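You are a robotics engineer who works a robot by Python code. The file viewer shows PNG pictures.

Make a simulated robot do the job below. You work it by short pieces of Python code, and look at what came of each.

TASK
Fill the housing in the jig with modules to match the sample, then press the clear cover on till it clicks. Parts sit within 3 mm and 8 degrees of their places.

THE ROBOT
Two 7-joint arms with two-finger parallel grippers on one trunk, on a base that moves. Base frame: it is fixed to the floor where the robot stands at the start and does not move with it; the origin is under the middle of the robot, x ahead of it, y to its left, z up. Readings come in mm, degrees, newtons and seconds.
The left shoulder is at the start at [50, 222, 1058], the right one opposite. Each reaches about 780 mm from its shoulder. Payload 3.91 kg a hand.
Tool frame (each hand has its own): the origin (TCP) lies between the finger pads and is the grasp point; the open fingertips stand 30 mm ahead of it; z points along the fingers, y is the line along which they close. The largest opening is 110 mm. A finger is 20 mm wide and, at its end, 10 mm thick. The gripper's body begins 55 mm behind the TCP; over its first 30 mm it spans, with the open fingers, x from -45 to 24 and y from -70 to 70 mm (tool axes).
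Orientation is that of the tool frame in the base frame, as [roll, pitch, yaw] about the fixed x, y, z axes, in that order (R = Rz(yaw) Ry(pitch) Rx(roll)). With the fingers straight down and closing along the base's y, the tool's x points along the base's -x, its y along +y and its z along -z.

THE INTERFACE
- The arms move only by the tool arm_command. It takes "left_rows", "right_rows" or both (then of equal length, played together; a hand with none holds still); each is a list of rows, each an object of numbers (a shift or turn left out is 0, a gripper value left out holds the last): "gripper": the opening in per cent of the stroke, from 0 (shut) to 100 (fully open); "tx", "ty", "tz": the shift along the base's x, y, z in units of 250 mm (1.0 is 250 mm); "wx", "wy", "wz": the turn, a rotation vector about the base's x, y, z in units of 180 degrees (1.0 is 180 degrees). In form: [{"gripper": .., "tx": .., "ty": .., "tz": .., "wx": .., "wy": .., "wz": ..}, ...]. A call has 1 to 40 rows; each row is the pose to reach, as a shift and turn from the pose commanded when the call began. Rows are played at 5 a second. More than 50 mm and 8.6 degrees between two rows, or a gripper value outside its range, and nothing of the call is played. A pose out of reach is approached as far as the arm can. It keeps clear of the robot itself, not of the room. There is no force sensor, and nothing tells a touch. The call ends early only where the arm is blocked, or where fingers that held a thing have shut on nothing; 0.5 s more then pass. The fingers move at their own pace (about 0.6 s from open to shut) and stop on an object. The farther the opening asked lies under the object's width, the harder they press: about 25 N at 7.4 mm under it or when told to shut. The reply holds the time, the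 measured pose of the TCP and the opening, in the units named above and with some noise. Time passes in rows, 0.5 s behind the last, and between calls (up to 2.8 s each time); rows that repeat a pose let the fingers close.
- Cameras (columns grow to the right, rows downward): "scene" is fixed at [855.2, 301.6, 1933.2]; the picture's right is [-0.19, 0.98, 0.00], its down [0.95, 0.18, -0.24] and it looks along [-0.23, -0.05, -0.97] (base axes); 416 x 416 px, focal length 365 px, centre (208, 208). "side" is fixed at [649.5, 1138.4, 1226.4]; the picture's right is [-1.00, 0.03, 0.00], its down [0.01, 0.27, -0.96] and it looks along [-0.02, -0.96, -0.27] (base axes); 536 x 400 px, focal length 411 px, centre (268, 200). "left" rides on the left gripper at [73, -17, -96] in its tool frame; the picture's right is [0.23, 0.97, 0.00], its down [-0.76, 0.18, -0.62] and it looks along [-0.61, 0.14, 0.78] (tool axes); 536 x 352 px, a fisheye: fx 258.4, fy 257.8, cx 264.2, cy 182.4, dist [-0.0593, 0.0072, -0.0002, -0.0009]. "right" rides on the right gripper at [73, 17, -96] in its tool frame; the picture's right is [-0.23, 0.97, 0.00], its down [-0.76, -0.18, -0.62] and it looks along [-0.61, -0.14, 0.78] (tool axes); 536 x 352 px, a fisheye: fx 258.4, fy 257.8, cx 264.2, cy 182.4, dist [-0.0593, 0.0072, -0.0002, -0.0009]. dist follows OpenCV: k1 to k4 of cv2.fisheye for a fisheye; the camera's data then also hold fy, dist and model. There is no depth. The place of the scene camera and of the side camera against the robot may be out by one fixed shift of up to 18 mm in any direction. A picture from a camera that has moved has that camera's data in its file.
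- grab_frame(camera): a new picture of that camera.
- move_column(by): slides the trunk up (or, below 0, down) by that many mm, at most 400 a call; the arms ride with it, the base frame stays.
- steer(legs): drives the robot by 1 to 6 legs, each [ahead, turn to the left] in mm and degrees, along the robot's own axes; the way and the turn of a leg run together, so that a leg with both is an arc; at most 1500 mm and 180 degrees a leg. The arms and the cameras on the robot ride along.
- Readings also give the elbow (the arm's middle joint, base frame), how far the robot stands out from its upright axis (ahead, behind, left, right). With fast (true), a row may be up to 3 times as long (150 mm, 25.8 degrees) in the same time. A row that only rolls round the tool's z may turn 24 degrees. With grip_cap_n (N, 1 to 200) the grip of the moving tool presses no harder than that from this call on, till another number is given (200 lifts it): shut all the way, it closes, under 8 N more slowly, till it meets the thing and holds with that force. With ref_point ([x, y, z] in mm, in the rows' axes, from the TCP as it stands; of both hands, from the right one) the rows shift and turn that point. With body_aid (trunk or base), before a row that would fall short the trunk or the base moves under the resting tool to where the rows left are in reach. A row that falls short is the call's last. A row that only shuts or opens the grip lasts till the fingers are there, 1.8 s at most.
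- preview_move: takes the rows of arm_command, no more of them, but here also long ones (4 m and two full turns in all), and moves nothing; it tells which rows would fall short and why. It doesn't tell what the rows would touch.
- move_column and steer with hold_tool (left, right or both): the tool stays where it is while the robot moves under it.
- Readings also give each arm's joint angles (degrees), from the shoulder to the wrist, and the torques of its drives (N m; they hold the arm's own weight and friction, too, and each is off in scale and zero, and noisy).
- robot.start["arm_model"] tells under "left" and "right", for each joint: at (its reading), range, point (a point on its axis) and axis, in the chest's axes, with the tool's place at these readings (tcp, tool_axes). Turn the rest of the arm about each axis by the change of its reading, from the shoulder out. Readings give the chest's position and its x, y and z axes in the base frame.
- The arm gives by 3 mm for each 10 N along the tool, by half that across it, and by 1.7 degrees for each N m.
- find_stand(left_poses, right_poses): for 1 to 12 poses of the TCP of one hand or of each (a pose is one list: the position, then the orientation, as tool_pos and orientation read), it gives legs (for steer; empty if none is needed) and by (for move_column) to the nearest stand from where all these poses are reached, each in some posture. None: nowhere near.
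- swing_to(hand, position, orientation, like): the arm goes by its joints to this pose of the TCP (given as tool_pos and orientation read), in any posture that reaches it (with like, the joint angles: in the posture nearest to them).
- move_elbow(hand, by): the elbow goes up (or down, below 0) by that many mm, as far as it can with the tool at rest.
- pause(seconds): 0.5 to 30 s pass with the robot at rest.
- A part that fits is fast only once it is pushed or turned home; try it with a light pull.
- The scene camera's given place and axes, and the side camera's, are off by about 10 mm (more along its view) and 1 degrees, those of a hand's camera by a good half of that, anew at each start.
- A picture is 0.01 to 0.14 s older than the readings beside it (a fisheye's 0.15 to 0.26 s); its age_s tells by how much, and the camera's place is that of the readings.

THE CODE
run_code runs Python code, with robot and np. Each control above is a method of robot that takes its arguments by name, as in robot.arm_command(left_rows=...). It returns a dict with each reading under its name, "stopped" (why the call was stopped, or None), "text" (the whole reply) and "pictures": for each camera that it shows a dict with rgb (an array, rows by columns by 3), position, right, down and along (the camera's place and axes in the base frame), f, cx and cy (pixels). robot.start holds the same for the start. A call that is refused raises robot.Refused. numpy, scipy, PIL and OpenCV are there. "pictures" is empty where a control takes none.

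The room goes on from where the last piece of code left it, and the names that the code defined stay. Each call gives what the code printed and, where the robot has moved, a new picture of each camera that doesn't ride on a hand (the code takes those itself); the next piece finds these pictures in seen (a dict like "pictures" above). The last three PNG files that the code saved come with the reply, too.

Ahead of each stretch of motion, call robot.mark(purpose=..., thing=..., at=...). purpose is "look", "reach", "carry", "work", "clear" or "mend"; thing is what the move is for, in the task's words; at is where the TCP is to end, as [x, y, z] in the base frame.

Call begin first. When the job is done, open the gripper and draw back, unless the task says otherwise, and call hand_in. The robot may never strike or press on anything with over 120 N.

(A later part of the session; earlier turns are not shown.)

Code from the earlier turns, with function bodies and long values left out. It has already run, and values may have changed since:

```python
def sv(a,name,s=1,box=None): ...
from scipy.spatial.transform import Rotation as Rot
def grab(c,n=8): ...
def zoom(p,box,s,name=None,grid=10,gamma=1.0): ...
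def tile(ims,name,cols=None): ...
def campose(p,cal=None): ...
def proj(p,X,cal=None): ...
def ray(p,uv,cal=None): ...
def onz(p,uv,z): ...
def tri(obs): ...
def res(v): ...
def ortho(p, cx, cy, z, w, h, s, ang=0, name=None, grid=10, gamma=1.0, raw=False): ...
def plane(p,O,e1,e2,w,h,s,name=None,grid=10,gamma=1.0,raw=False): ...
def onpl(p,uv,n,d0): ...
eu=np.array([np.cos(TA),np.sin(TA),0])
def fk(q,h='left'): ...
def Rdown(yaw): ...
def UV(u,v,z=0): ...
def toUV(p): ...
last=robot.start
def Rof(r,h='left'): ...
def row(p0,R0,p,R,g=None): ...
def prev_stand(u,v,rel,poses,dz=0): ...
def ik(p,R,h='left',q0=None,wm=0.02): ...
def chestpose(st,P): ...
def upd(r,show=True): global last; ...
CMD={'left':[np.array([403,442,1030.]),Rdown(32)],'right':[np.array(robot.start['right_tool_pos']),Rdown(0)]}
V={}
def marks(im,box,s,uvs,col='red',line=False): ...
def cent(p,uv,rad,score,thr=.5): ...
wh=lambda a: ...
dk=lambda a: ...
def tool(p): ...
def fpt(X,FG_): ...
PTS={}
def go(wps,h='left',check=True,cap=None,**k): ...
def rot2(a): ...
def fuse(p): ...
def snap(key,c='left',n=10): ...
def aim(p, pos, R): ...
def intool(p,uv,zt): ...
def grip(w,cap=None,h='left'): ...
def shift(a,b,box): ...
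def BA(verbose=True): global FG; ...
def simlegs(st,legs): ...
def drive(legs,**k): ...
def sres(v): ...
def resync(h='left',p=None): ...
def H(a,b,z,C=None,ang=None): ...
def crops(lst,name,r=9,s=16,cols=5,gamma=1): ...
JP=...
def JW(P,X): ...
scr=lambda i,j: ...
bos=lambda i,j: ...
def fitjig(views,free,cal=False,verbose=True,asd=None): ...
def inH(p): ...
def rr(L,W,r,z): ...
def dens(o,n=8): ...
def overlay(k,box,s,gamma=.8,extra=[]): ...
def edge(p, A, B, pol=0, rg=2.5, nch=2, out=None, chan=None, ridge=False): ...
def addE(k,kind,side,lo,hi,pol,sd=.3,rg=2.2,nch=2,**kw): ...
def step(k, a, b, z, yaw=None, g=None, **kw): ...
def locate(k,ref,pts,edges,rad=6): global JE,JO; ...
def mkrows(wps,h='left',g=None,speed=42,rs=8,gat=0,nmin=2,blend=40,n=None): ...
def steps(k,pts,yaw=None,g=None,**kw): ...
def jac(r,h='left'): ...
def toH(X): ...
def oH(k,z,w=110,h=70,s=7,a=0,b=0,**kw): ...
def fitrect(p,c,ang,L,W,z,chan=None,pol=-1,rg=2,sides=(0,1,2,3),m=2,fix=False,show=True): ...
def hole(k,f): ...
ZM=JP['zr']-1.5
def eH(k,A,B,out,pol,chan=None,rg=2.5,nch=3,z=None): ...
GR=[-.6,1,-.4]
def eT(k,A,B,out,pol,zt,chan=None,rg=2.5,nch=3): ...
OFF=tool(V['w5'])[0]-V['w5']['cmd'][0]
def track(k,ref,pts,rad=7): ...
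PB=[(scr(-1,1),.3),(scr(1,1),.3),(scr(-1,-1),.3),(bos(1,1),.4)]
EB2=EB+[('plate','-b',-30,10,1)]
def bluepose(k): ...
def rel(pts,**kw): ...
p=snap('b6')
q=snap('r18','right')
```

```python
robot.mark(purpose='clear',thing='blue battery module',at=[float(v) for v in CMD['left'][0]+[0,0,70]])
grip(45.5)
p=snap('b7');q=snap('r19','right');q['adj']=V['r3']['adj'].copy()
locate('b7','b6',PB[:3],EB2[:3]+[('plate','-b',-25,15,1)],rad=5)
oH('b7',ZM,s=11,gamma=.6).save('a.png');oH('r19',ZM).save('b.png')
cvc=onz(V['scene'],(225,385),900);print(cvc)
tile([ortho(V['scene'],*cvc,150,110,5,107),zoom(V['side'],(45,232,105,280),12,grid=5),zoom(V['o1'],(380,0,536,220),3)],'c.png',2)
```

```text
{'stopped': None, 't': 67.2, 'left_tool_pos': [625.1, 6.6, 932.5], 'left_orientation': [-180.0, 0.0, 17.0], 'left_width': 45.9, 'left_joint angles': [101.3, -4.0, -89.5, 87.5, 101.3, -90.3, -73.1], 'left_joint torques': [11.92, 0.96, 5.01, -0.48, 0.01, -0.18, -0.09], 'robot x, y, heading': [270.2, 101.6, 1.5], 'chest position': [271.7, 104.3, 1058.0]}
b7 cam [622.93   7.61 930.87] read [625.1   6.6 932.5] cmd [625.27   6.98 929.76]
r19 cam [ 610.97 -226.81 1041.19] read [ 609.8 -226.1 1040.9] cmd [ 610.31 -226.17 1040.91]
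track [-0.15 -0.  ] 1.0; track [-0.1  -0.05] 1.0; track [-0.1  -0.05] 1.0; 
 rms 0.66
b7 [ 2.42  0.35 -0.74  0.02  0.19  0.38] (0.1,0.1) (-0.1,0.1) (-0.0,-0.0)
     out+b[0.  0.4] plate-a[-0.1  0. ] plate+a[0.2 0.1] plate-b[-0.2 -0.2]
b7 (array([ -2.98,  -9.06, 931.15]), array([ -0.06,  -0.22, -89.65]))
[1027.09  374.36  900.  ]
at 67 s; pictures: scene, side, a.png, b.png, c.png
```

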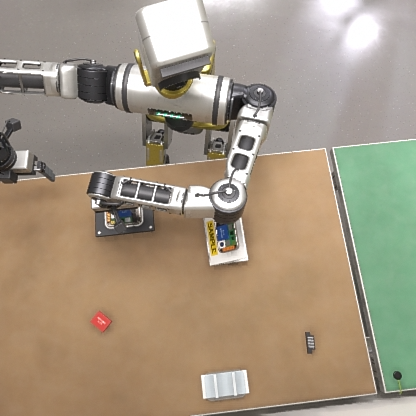

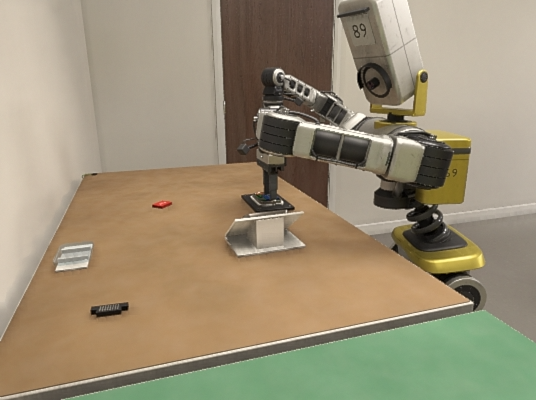

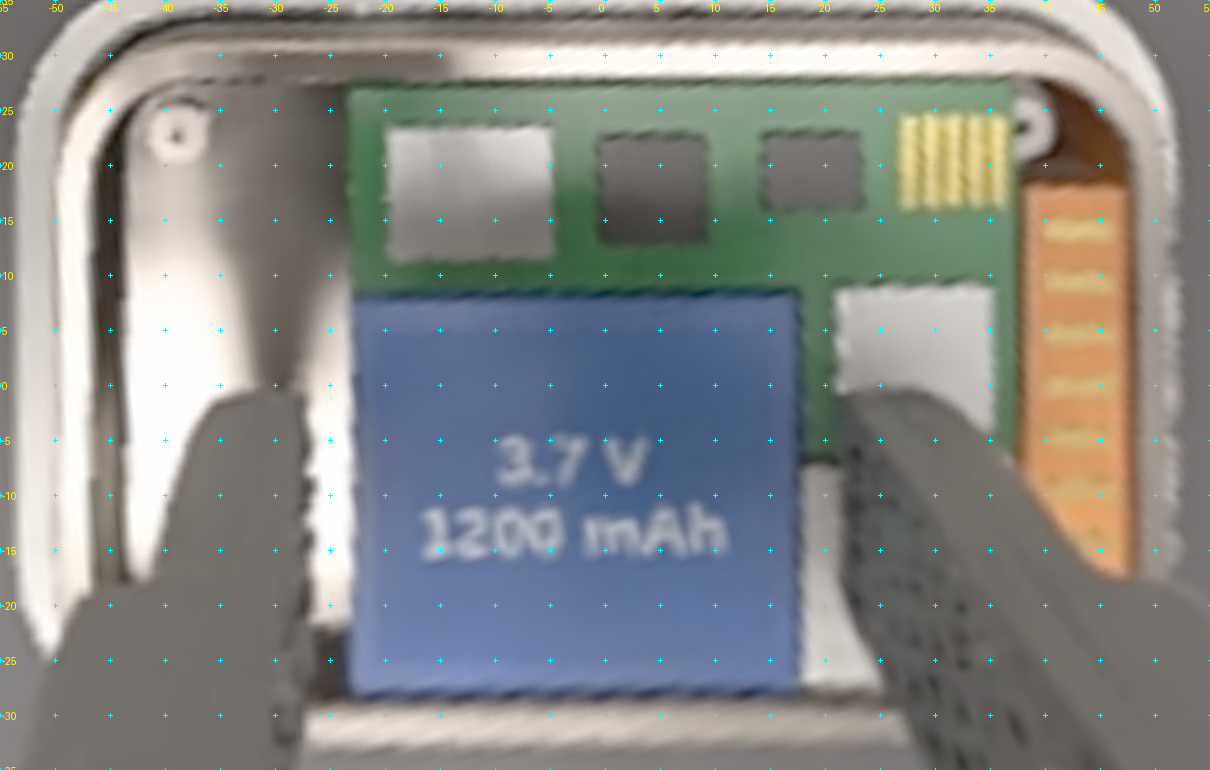

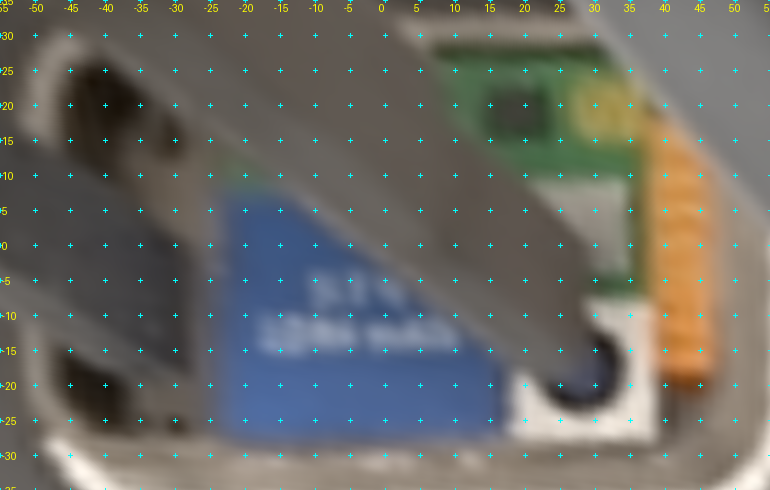

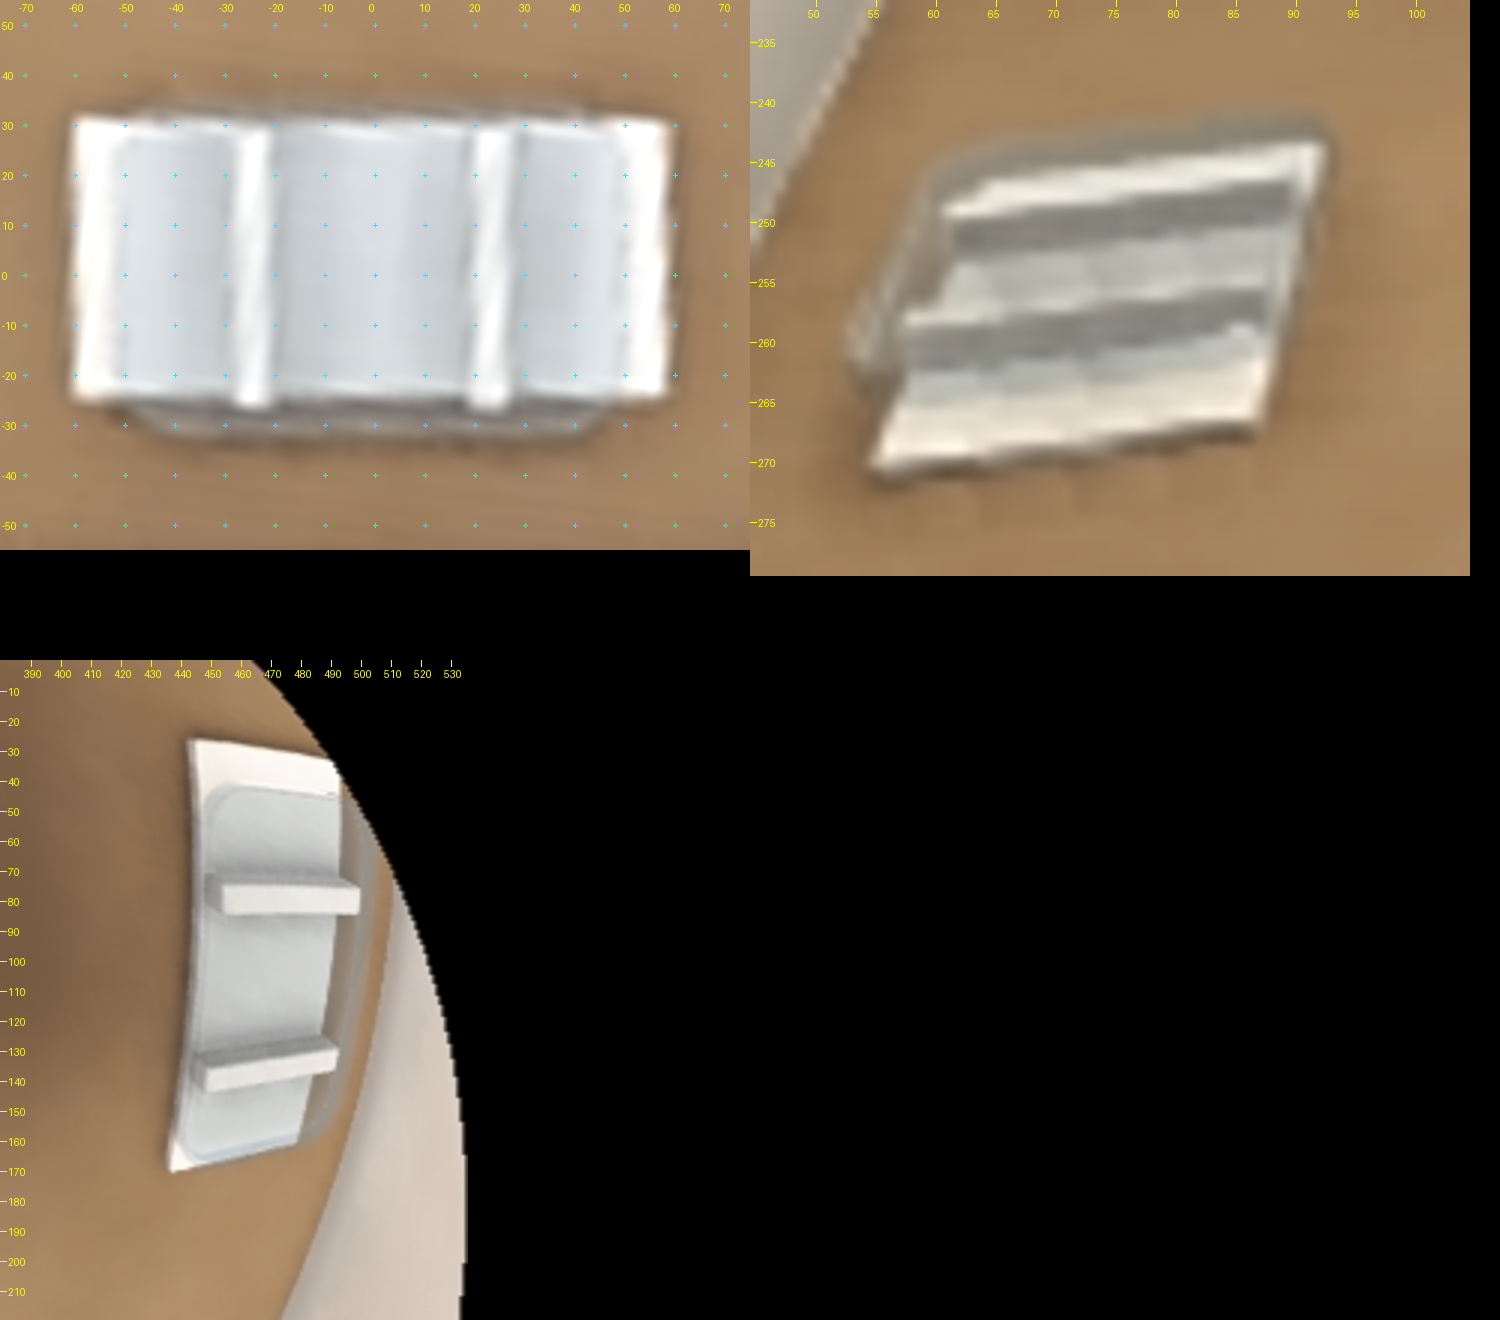

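```python
print('edge u',[onz(V['scene'],uv,879.5)@eu for uv in[(100,172),(200,161.5),(200,414)]],'wall',onz(V['scene'],(330,410),100)@eu)
c=CMD['left'][0];R0=CMD['left'][1];cp=PTS['blk']
robot.mark(purpose='reach',thing='black speaker module',at=[float(cp[0]),float(cp[1]),914])
r=go([([c[0],c[1],985],R0),([735,190,1015],Rdown(-125))],g=68,gat=.5,blend=35)
print(toUV(np.r_[simlegs(last['robot x, y, heading'],[[97,-20]])[-1][:2],0]))
r=drive([[97,-20]],hold_tool='both');print(r['text'])
p=snap('k0');q=snap('r20','right')
zoom(p,(0,0,536,352),2,'a.png',grid=50);zoom(q,(385,55,505,165),7,'b.png')
```

```text
edge u [np.float64(467.4323598696355), np.float64(464.7471230300554), np.float64(1155.966905717405)] wall 1395.360659110623
{'stopped': None, 't': 69.5, 'left_tool_pos': [734.2, 189.8, 1015.7], 'left_orientation': [-179.9, 0.3, 54.8], 'left_width': 68.0, 'left_joint angles': [108.5, 21.8, -88.6, 82.4, 106.4, -100.3, -64.5], 'left_joint torques': [13.84, -0.67, 4.71, -1.22, -0.05, -0.22, -0.09], 'robot x, y, heading': [270.2, 101.7, 1.5], 'chest position': [271.8, 104.3, 1058.0]}
[375.42 -20.02   0.  ]
{'stopped': "stopped in leg 1: the robot was blocked (the scanner: something stands in the base's way); the commanded pose is now the measured one", 't': 72.9, 'left_tool_pos': [734.4, 191.7, 1015.7], 'left_orientation': [-180.0, 0.1, 54.8], 'left_width': 68.0, 'left_joint angles': [109.0, 30.1, -87.6, 93.0, 107.3, -100.7, -57.5], 'left_joint torques': [12.83, -0.68, 4.83, -0.97, 0.02, -0.14, -0.08], 'robot x, y, heading': [294.1, 101.1, -2.6], 'chest position': [292.0, 104.5, 1058.4]}
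t: 72.9
left_tool_pos: [734.4, 191.7, 1015.7]
left_orientation: [-180.0, 0.1, 54.8]
left_width: 68.0
left_joint angles: [109.0, 30.1, -87.6, 93.0, 107.3, -100.7, -57.5]
left_joint torques: [12.83, -0.68, 4.83, -0.97, 0.02, -0.14, -0.08]
left_elbow: [608.8, 444.0, 1147.7]
right_tool_pos: [609.3, -225.7, 1040.6]
right_orientation: [-179.9, -0.1, -168.6]
right_width: 109.9
right_joint angles: [137.6, 71.5, -108.6, 116.2, -64.8, 107.5, -147.9]
right_joint torques: [5.23, -5.91, 5.7, -1.8, 0.12, 0.08, 0.0]
right_elbow: [399.2, -397.7, 1133.3]
trunk travel left (down, up): [-300.0, 183.0]
robot x, y, heading: [294.1, 101.1, -2.6]
stands out: [499.0, 293.0, 415.0, 565.0]
chest position: [292.0, 104.5, 1058.4]
chest axes: [[0.999, -0.0452, 0.0], [0.0452, 0.999, 0.0], [0.0, 0.0, 1.0]]
stopped in leg 1: the robot was blocked (the scanner: something stands in the base's way); the commanded pose is now the measured one
k0 cam [ 733.4   189.31 1015.97] read [ 734.4  191.7 1015.7] cmd [ 735.  190. 1015.]
r20 cam [ 610.14 -225.67 1041.72] read [ 609.3 -225.7 1040.6] cmd [ 610.31 -226.17 1040.91]
at 73 s; pictures: scene, side, a.png, b.png
```

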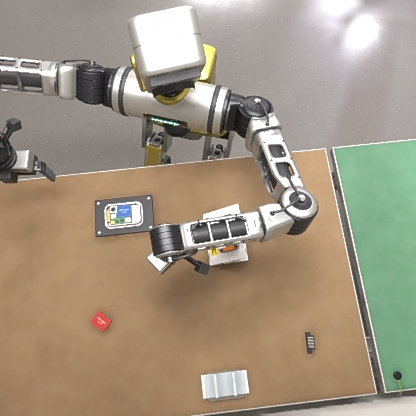

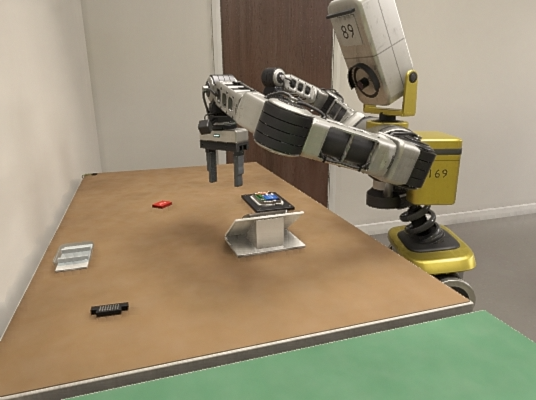

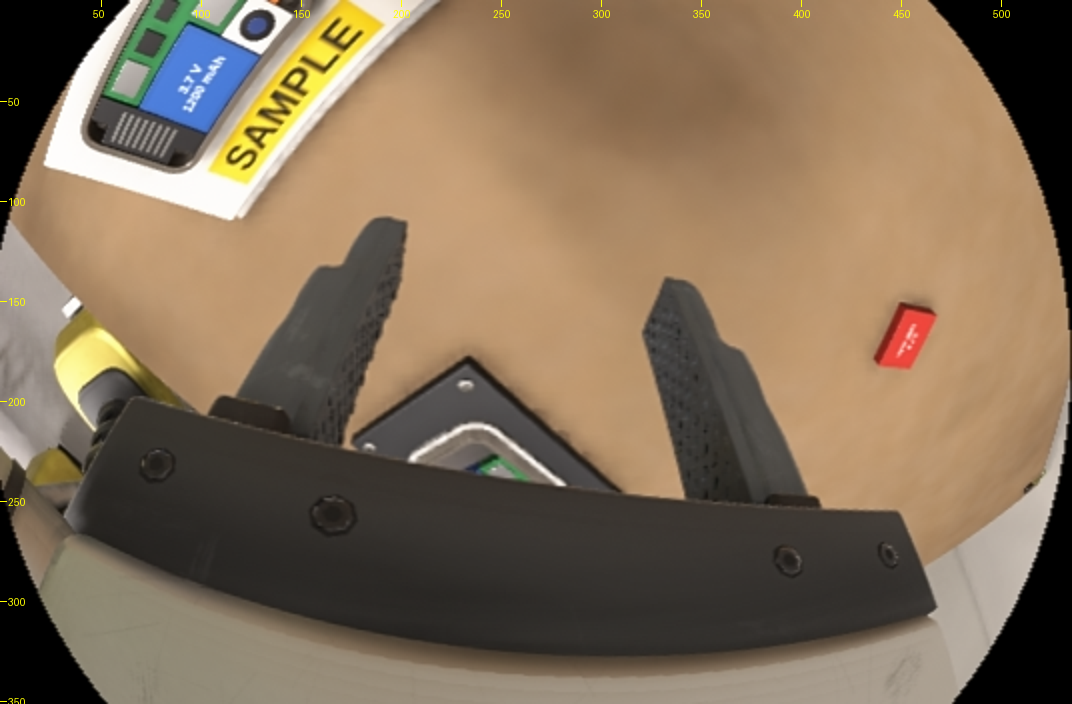

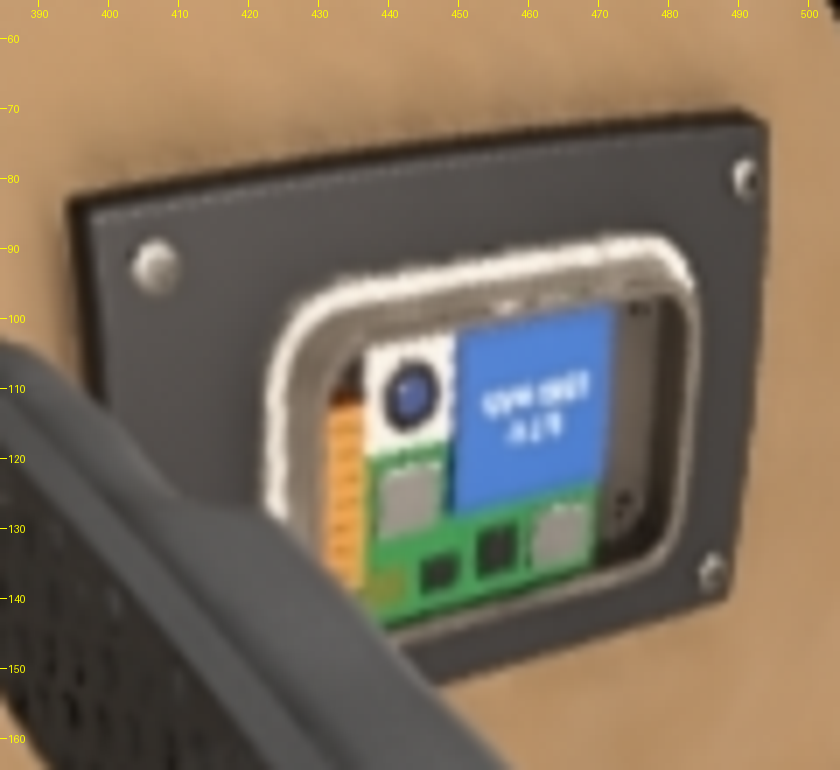

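```python
for h,k in(('left','k0'),('right','r20')): CMD[h]=[(V[k]['tcam']+V[k]['tp'])/2,V[k]['tR']]
def pose(pos,yaw): return [float(v) for v in pos]+[180,0,(yaw+360)%360-180]
cov=pose([1026,374,925],-73);cov2=pose([1026,374,960],-73);blk=pose([884,581,914],-78);jig=pose([636,7,930],-73)
for nm,ps in[('blk',[blk]),('blk+jig',[blk,jig]),('cover',[cov]),('cover+jig',[cov,cov2,jig]),('all',[cov,cov2,jig,blk])]:
    print(nm,robot.find_stand(left_poses=ps)['text'].replace('\n',' '))
def prev_stand(u,v,rel,poses,dz=0):
    x,y,h=last['robot x, y, heading'];c=UV(u,v,dz);dh=h-(rel+16.5);Rz=Rot.from_euler('z',dh,degrees=True).as_matrix()
    rows=[row(CMD['left'][0],CMD['left'][1],Rz@(UV(a,b,z)-c)+[x,y,0],Rdown(yw+16.5+dh)) for a,b,z,yw in poses]
    return robot.preview_move(left_rows=rows)['text']
for rel_ in(-35,-40,-45,-50,-55,-60,-65):
    print(rel_,'blk',prev_stand(310.7,13.4,rel_,[(759,-26,1015,-140),(1012,306,990,-95),(1012,306,914,-95),(1012,306,990,-95),(850,0,1000,-90),(612,-140,990,-90),(612,-140,930,-90)]))
    print(rel_,'cov',prev_stand(310.7,13.4,rel_,[(612,-140,990,-90),(850,-30,1000,-90),(1090,67,965,-90),(1090,67,925,-90),(1090,67,965,-90),(612,-175,970,-90),(612,-175,930,-90)]))
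zoom(grab('side',3),(330,90,536,340),4,'a.png',grid=20)
```

```text
blk legs: [[0.0, -90.0], [-75.0, 0.0], [0.0, 60.0]] by: -100.0
blk+jig legs: [[0.0, -90.0], [-75.0, 0.0], [0.0, 60.0]] by: -100.0
cover legs: [[0.0, -90.0], [-75.0, 0.0], [0.0, 30.0]] by: -100.0
cover+jig legs: None by: None
all legs: None by: None
-35 blk every row is in reach
-35 cov left hand would fall short: row 3, 4, 5, 6 (row 3: the arm is stretched; short by 52.0 mm and 0.0 degrees; another posture of the arm reaches the last pose; with body_aid the robot looks for a place from which the rows are in reach)
-40 blk every row is in reach
-40 cov left hand would fall short: row 3, 4, 5 (row 3: the arm is stretched; short by 32.0 mm and 0.0 degrees; another posture of the arm reaches the last pose; with body_aid the robot looks for a place from which the rows are in reach)
-45 blk every row is in reach
-45 cov left hand would fall short: row 3, 4, 5 (row 3: the arm is stretched; short by 15.0 mm and 0.0 degrees; another posture of the arm reaches the last pose; with body_aid the robot looks for a place from which the rows are in reach)
-50 blk left hand would fall short: row 2, 3, 4, 5 (row 2: joint 6 at its end (1 is at the shoulder); short by 331.0 mm and 36.0 degrees; another posture of the arm reaches the last pose; with body_aid the robot looks for a place from which the rows are in reach)
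-50 cov every row is in reach
-55 blk left hand would fall short: row 2, 3, 4, 5 (row 2: joint 6 at its end (1 is at the shoulder); short by 390.0 mm and 42.0 degrees; another posture of the arm reaches the last pose; with body_aid the robot looks for a place from which the rows are in reach)
-55 cov every row is in reach
-60 blk left hand would fall short: row 1, 2, 3, 4, 5, 6 (row 1: joint 6 at its end (1 is at the shoulder); short by 16.0 mm and 2.0 degrees; another posture of the arm reaches the last pose; with body_aid the robot looks for a place from which the rows are in reach)
-60 cov every row is in reach
-65 blk left hand would fall short: row 1, 2, 3, 4, 5, 6 (row 1: joint 6 at its end (1 is at the shoulder); short by 54.0 mm and 7.0 degrees; another posture of the arm reaches the last pose; with body_aid the robot looks for a place from which the rows are in reach)
-65 cov every row is in reach
at 73 s; pictures: scene, side, a.png
```

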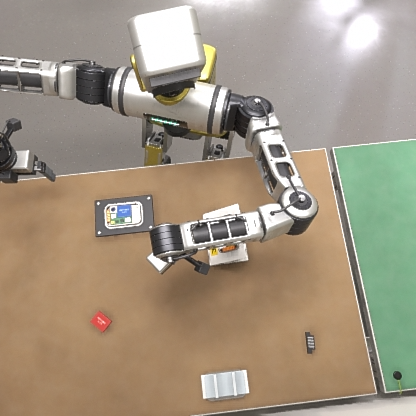

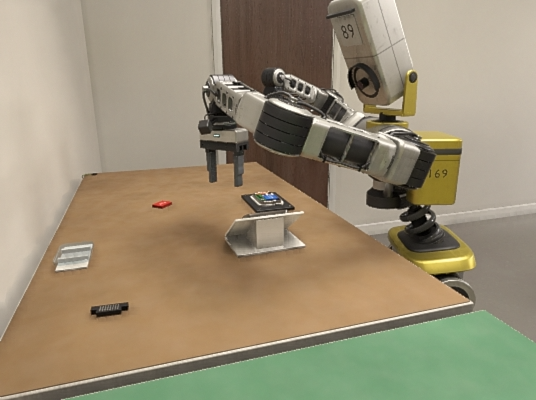

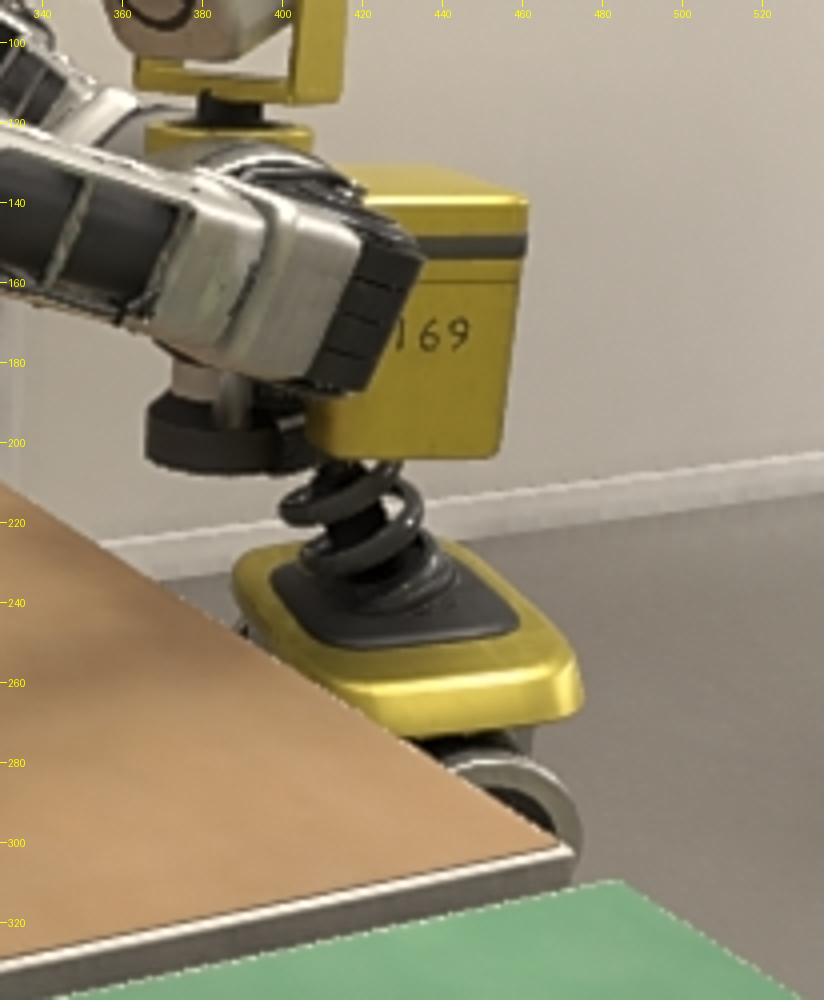

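```python
r=drive([[0,-19]],hold_tool='both');print(r['text'])
p=snap('k0b',n=2);q=snap('r21','right')
for h,k in(('left','k0b'),('right','r21')): CMD[h]=[(V[k]['tcam']+V[k]['tp'])/2,V[k]['tR']]
cp=PTS['blk']+[1,-3,0]
wp=[([cp[0],cp[1],1005],Rdown(-78)),([cp[0],cp[1],937],Rdown(-78))]
print(robot.preview_move(left_rows=mkrows(wp+[([cp[0],cp[1],912],Rdown(-78))]))['text'])
```

```text
{'stopped': "stopped in leg 1: the robot was blocked (the scanner: something stands in the base's way); the commanded pose is now the measured one", 't': 75.9, 'left_tool_pos': [734.3, 192.0, 1015.4], 'left_orientation': [179.9, 0.1, 54.8], 'left_width': 68.0, 'left_joint angles': [109.0, 35.1, -87.2, 96.7, 107.4, -101.4, -55.4], 'left_joint torques': [12.53, -1.1, 4.84, -1.04, 0.01, -0.13, -0.06], 'robot x, y, heading': [291.7, 107.0, -5.9], 'chest position': [292.0, 104.5, 1058.4]}
t: 75.9
left_tool_pos: [734.3, 192.0, 1015.4]
left_orientation: [179.9, 0.1, 54.8]
left_width: 68.0
left_joint angles: [109.0, 35.1, -87.2, 96.7, 107.4, -101.4, -55.4]
left_joint torques: [12.53, -1.1, 4.84, -1.04, 0.01, -0.13, -0.06]
left_elbow: [619.8, 450.0, 1141.2]
right_tool_pos: [609.0, -224.3, 1040.4]
right_orientation: [-179.9, -0.2, -168.7]
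right_width: 109.9
right_joint angles: [135.0, 66.2, -108.0, 113.5, -64.3, 104.7, -149.5]
right_joint torques: [5.76, -5.11, 5.95, -1.87, 0.13, 0.08, 0.03]
right_elbow: [391.1, -398.4, 1150.9]
trunk travel left (down, up): [-300.0, 183.0]
robot x, y, heading: [291.7, 107.0, -5.9]
stands out: [493.0, 293.0, 439.0, 554.0]
chest position: [292.0, 104.5, 1058.4]
chest axes: [[0.9946, -0.1041, 0.0], [0.1041, 0.9946, 0.0], [0.0, 0.0, 1.0]]
stopped in leg 1: the robot was blocked (the scanner: something stands in the base's way); the commanded pose is now the measured one
k0b cam [ 733.29  189.58 1015.7 ] read [ 734.3  192.  1015.4] cmd [ 733.9   190.51 1015.84]
r21 cam [ 609.75 -225.01 1040.25] read [ 609.  -224.3 1040.4] cmd [ 609.72 -225.68 1041.16]
left hand would fall short: row 12 (row 12: the arm is stretched; short by 13.0 mm and 1.0 degrees; another posture of the arm reaches the last pose; with body_aid the robot looks for a place from which the rows are in reach)
at 76 s; pictures: scene, side
```

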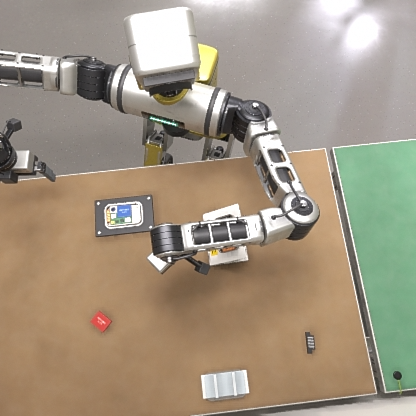

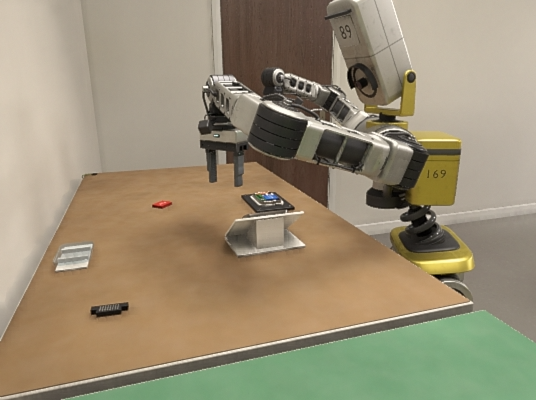

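```python
import time
ST=[];t0=time.time()
def ask(ps,rp=None):
    r=robot.find_stand(left_poses=ps,**({} if rp is None else {'right_poses':rp}))
    if r['legs'] is None: return None
    s=simlegs(last['robot x, y, heading'],r['legs'])[-1] if r['legs'] else np.array(last['robot x, y, heading'])
    return np.r_[toUV(np.r_[s[:2],0])[:2],s[2]-16.5,r['by']]
for z in(915,1050):
    for u,v in[(950,100),(1000,100),(1050,100),(1090,67),(1150,100),(1050,-200),(1100,-200),(1150,-200)]:
        print(z,u,v,ask([pose(UV(u,v,z),-30)]),round(time.time()-t0,1))
        if time.time()-t0>80:break
```

```text
915 950 100 [ 310.08   19.75  -52.4  -100.  ] 0.8
915 1000 100 [ 338.66   89.09  -52.4  -100.  ] 1.2
915 1050 100 [ 338.66   89.09  -82.4  -100.  ] 1.6
915 1090 67 [ 338.66   89.09  -82.4  -100.  ] 2.0
915 1150 100 None 2.3
915 1050 -200 [ 322.36 -147.5   -82.4  -100.  ] 2.7
915 1100 -200 None 3.1
915 1150 -200 None 3.4
1050 950 100 [269.3 117.7 -82.4 100. ] 3.8
1050 1000 100 [269.3 117.7 -82.4 100. ] 4.2
1050 1050 100 None 4.5
1050 1090 67 None 5.1
1050 1150 100 None 5.4
1050 1050 -200 None 5.7
1050 1100 -200 None 6.1
1050 1150 -200 None 6.4
at 76 s; pictures: scene, side
```

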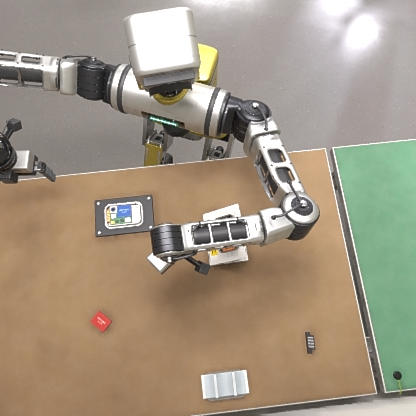

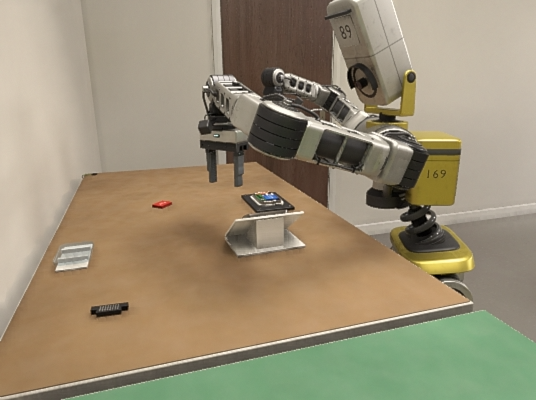

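```python
cp=PTS['blk']+[1,-3.5,0]
for tilt in(0,.7,1.2):
    Rk=Rot.from_rotvec(-np.radians(tilt)*np.array([-np.sin(np.radians(26)),np.cos(np.radians(26)),0])).as_matrix()@Rdown(-78)
    wp=[([835,430,1015],Rdown(-95)),([cp[0]-14,cp[1]-12,965],Rk),([cp[0],cp[1],934],Rk)]
    print(tilt,Rk[:,2],robot.preview_move(left_rows=mkrows(wp+[([cp[0]+2,cp[1]+1,912],Rk)]))['text'])
    Rc=np.array(last['chest axes']).T
    print(ik(Rc.T@(np.r_[cp[:2],914]-last['chest position']),Rc.T@Rk,q0=np.array([100,45,-95,30,95,-95,-90.])))
```

```text
0 [ 0.  0. -1.] every row is in reach
(array([ 100.24,   42.56, -112.26,   22.6 ,  106.96,  -91.17,  -93.29]), np.float64(0.006331371347876473), np.float64(20.59562152505837), array([279.35, 409.87,  33.85]))
0.7 [ 0.01  0.01 -1.  ] every row is in reach
(array([ 100.88,   44.06, -111.97,   25.77,  106.12,  -90.19,  -91.7 ]), np.float64(0.0032533148827771454), np.float64(23.766484378899513), array([274.06, 415.85,  35.54]))
1.2 [ 0.02  0.01 -1.  ] every row is in reach
(array([ 101.24,   45.  , -111.71,   27.73,  105.5 ,  -89.56,  -90.7 ]), np.float64(0.0022128972372487767), np.float64(25.436475080377434), array([270.69, 419.52,  36.41]))
at 76 s; pictures: scene, side
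```

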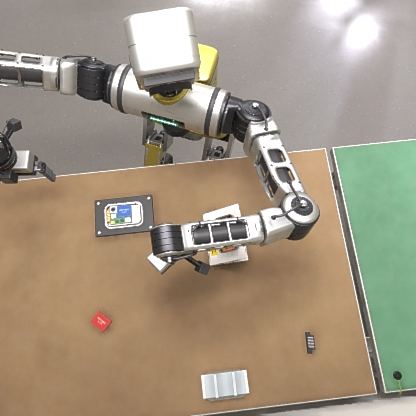

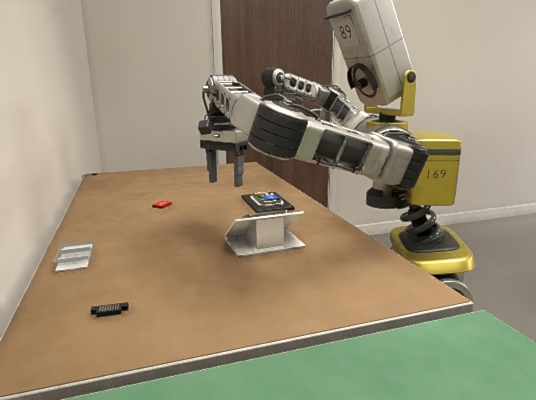

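```python
Rk=Rdown(-78)
r=go([([835,430,1012],Rdown(-95)),([cp[0]-14,cp[1]-12,965],Rk),([cp[0],cp[1],934],Rk)])
p=snap('k1');V['sk1']=grab('side',4)
tile([zoom(p,(180,70,360,190),5),zoom(V['sk1'],(70,270,145,325),12,grid=5)],'a.png');ortho(p,cp[0],cp[1],887.2,70,40,14,12,'b.png',grid=5,gamma=.7)
```

```text
{'stopped': None, 't': 79.3, 'left_tool_pos': [885.1, 578.1, 933.3], 'left_orientation': [-179.9, 0.0, 101.8], 'left_width': 68.0, 'left_joint angles': [96.7, 38.7, -87.1, 13.4, 84.2, -96.9, -97.8], 'left_joint torques': [15.09, -1.61, 1.1, 1.89, 0.05, -0.19, -0.05], 'robot x, y, heading': [291.7, 107.0, -5.9], 'chest position': [291.2, 104.0, 1061.7]}
k1 cam [884.58 577.03 933.69] read [885.1 578.1 933.3] cmd [885.06 577.46 934.  ]
at 79 s; pictures: scene, side, a.png, b.png
```

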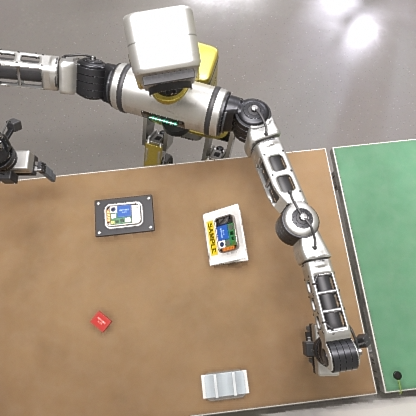

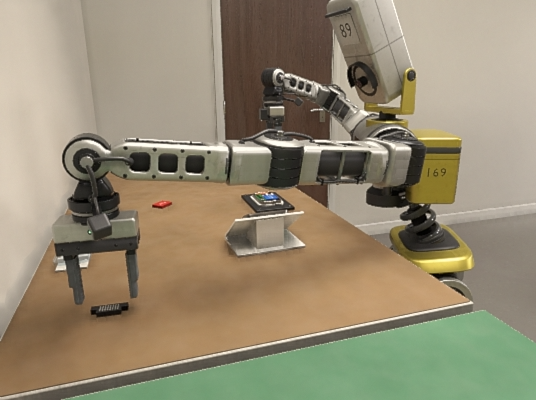

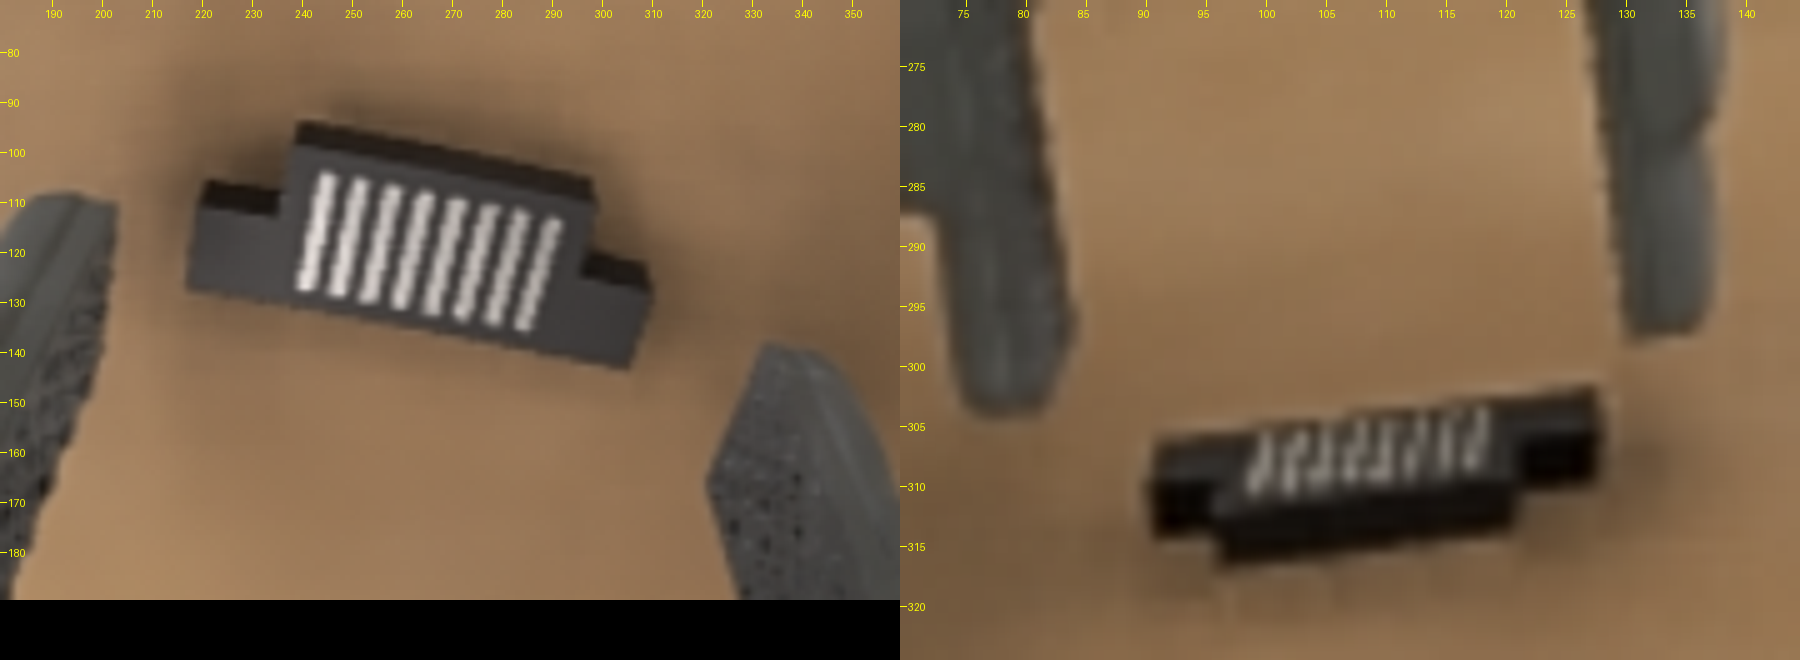

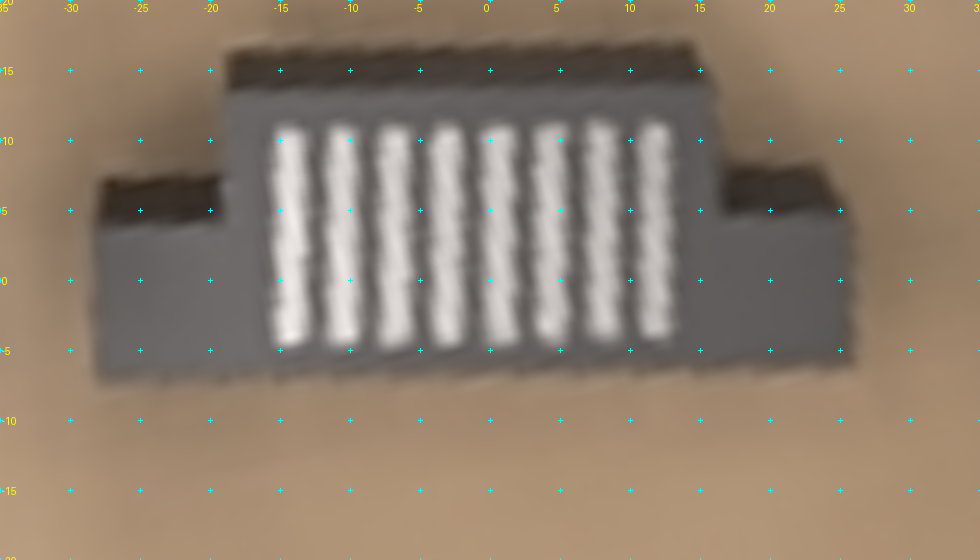

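```python
p=V['k1'];t,R=tool(p)
kc=cp[:2]+rot2(12)@[-1.15,.5]
n=R[:,0];a=onpl(V['side'],(106,300.95),n,t@n+9.6);b=onpl(V['side'],(108.5,310.6),n,np.r_[cp[:2],887]@n+13.8);print(a[2]-b[2],t[2]-30-887.2)
dz=((a[2]-b[2])+(t[2]-30-887.2))/2+3.3
tg=aim(p,[kc[0],kc[1],t[2]-dz],Rdown(-77.1));print(tg[0])
r=go([tg],speed=12,g=62)
if r:
    grip(0,cap=6)
    p=snap('k2');V['sk2']=grab('side',4);t,R=tool(p)
    tile([zoom(p,(190,90,350,195),5,gamma=.7),zoom(V['sk2'],(70,270,145,325),12,grid=5,gamma=.7)],'a.png')
    plane(p,t+R@[0,0,26.6],R[:,1],R[:,0],70,40,14,'b.png',grid=5,gamma=.6)
```

```text
14.495376594283243 16.29502088050242
[884.06 577.6  915.3 ]
{'stopped': None, 't': 80.6, 'left_tool_pos': [885.1, 578.7, 914.8], 'left_orientation': [-179.8, 0.0, 103.1], 'left_width': 61.9, 'left_joint angles': [94.2, 42.1, -86.0, 20.2, 84.6, -95.5, -92.9], 'left_joint torques': [14.81, -1.64, 1.9, 1.12, 0.01, -0.17, -0.11], 'robot x, y, heading': [291.7, 107.0, -5.9], 'chest position': [291.1, 104.0, 1061.6]}
{'stopped': None, 't': 81.6, 'left_tool_pos': [885.1, 578.7, 914.9], 'left_orientation': [-179.9, -0.1, 103.2], 'left_width': 54.4, 'left_joint angles': [94.2, 42.1, -86.0, 20.2, 84.6, -95.5, -92.9], 'left_joint torques': [14.12, -1.13, 1.85, 1.78, -0.01, -0.13, -0.05], 'robot x, y, heading': [291.7, 107.0, -5.9], 'chest position': [291.0, 104.1, 1061.6]}
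k2 cam [883.68 576.97 914.56] read [885.1 578.7 914.9] cmd [884.06 577.6  915.3 ]
at 82 s; pictures: scene, side, a.png, b.png
```

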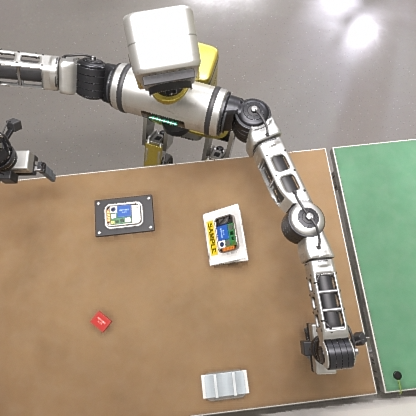

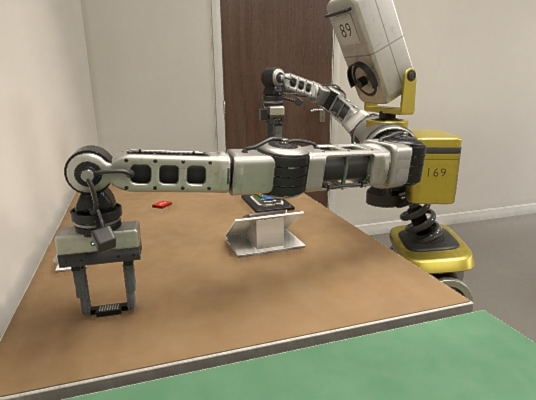

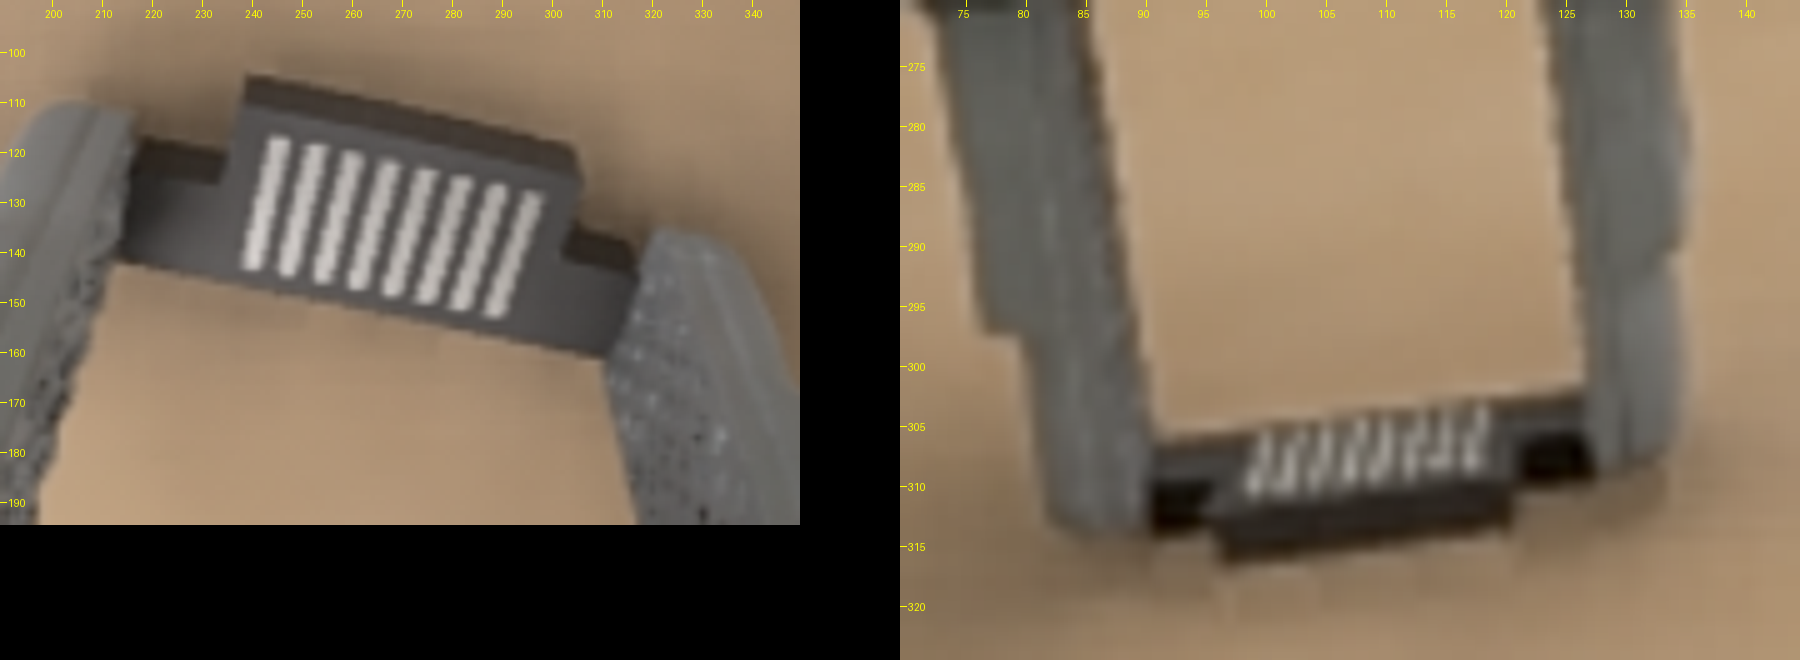

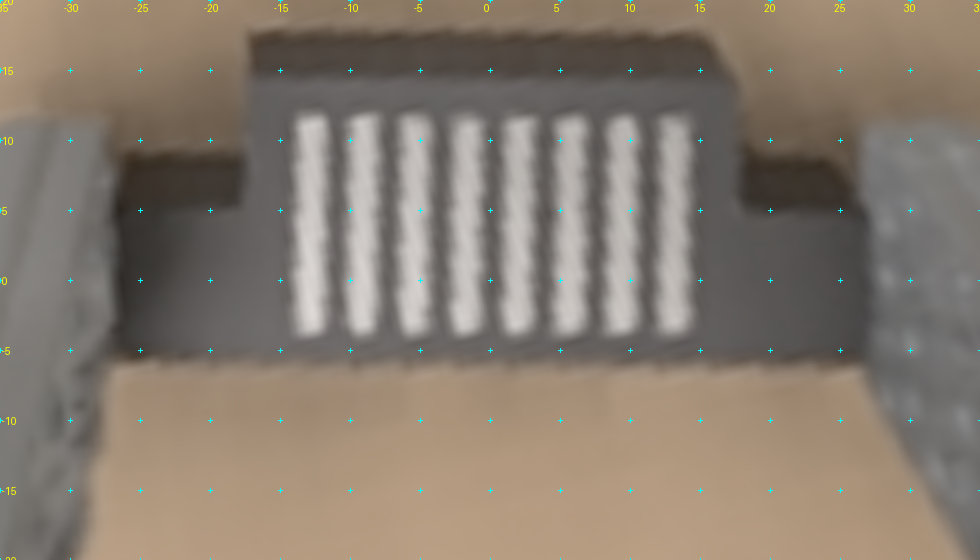

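```python
tg=JW(JP,[-30.9,-.2,938.5])-OFF;Rt=Rdown(JP['ang']-.1)
c=CMD['left'][0];R0=CMD['left'][1]
robot.mark(purpose='carry',thing='black speaker module',at=[float(tg[0]),float(tg[1]),931])
r=go([(c+[0,0,18],R0),(c+[-16,-14,55],R0),([825,420,1012],Rdown(-76)),([tg[0],tg[1],995],Rt),(tg,Rt)],blend=35)
if r:
    p=snap('k3');q=snap('r22','right');p['adj']=np.array([1,0,0,0,0,.1])
    overlay('k3',(120,0,420,240),5).save('a.png');oH('k3',ZM,s=10).save('b.png')
```

```text
{'stopped': None, 't': 85.9, 'left_tool_pos': [627.6, 36.4, 936.9], 'left_orientation': [-179.7, 0.2, 106.9], 'left_width': 54.4, 'left_joint angles': [102.0, 10.5, -89.2, 104.1, 102.2, -89.8, 26.5], 'left_joint torques': [11.72, 0.24, 4.94, -0.35, -0.02, -0.1, -0.05], 'robot x, y, heading': [291.7, 107.0, -5.9], 'chest position': [291.1, 104.4, 1061.7]}
k3 cam [624.73  36.03 936.61] read [627.6  36.4 936.9] cmd [625.49  36.93 937.69]
r22 cam [ 609.86 -225.   1040.36] read [ 609.1 -224.3 1040.5] cmd [ 609.37 -224.65 1040.33]
at 86 s; pictures: scene, side, a.png, b.png
```

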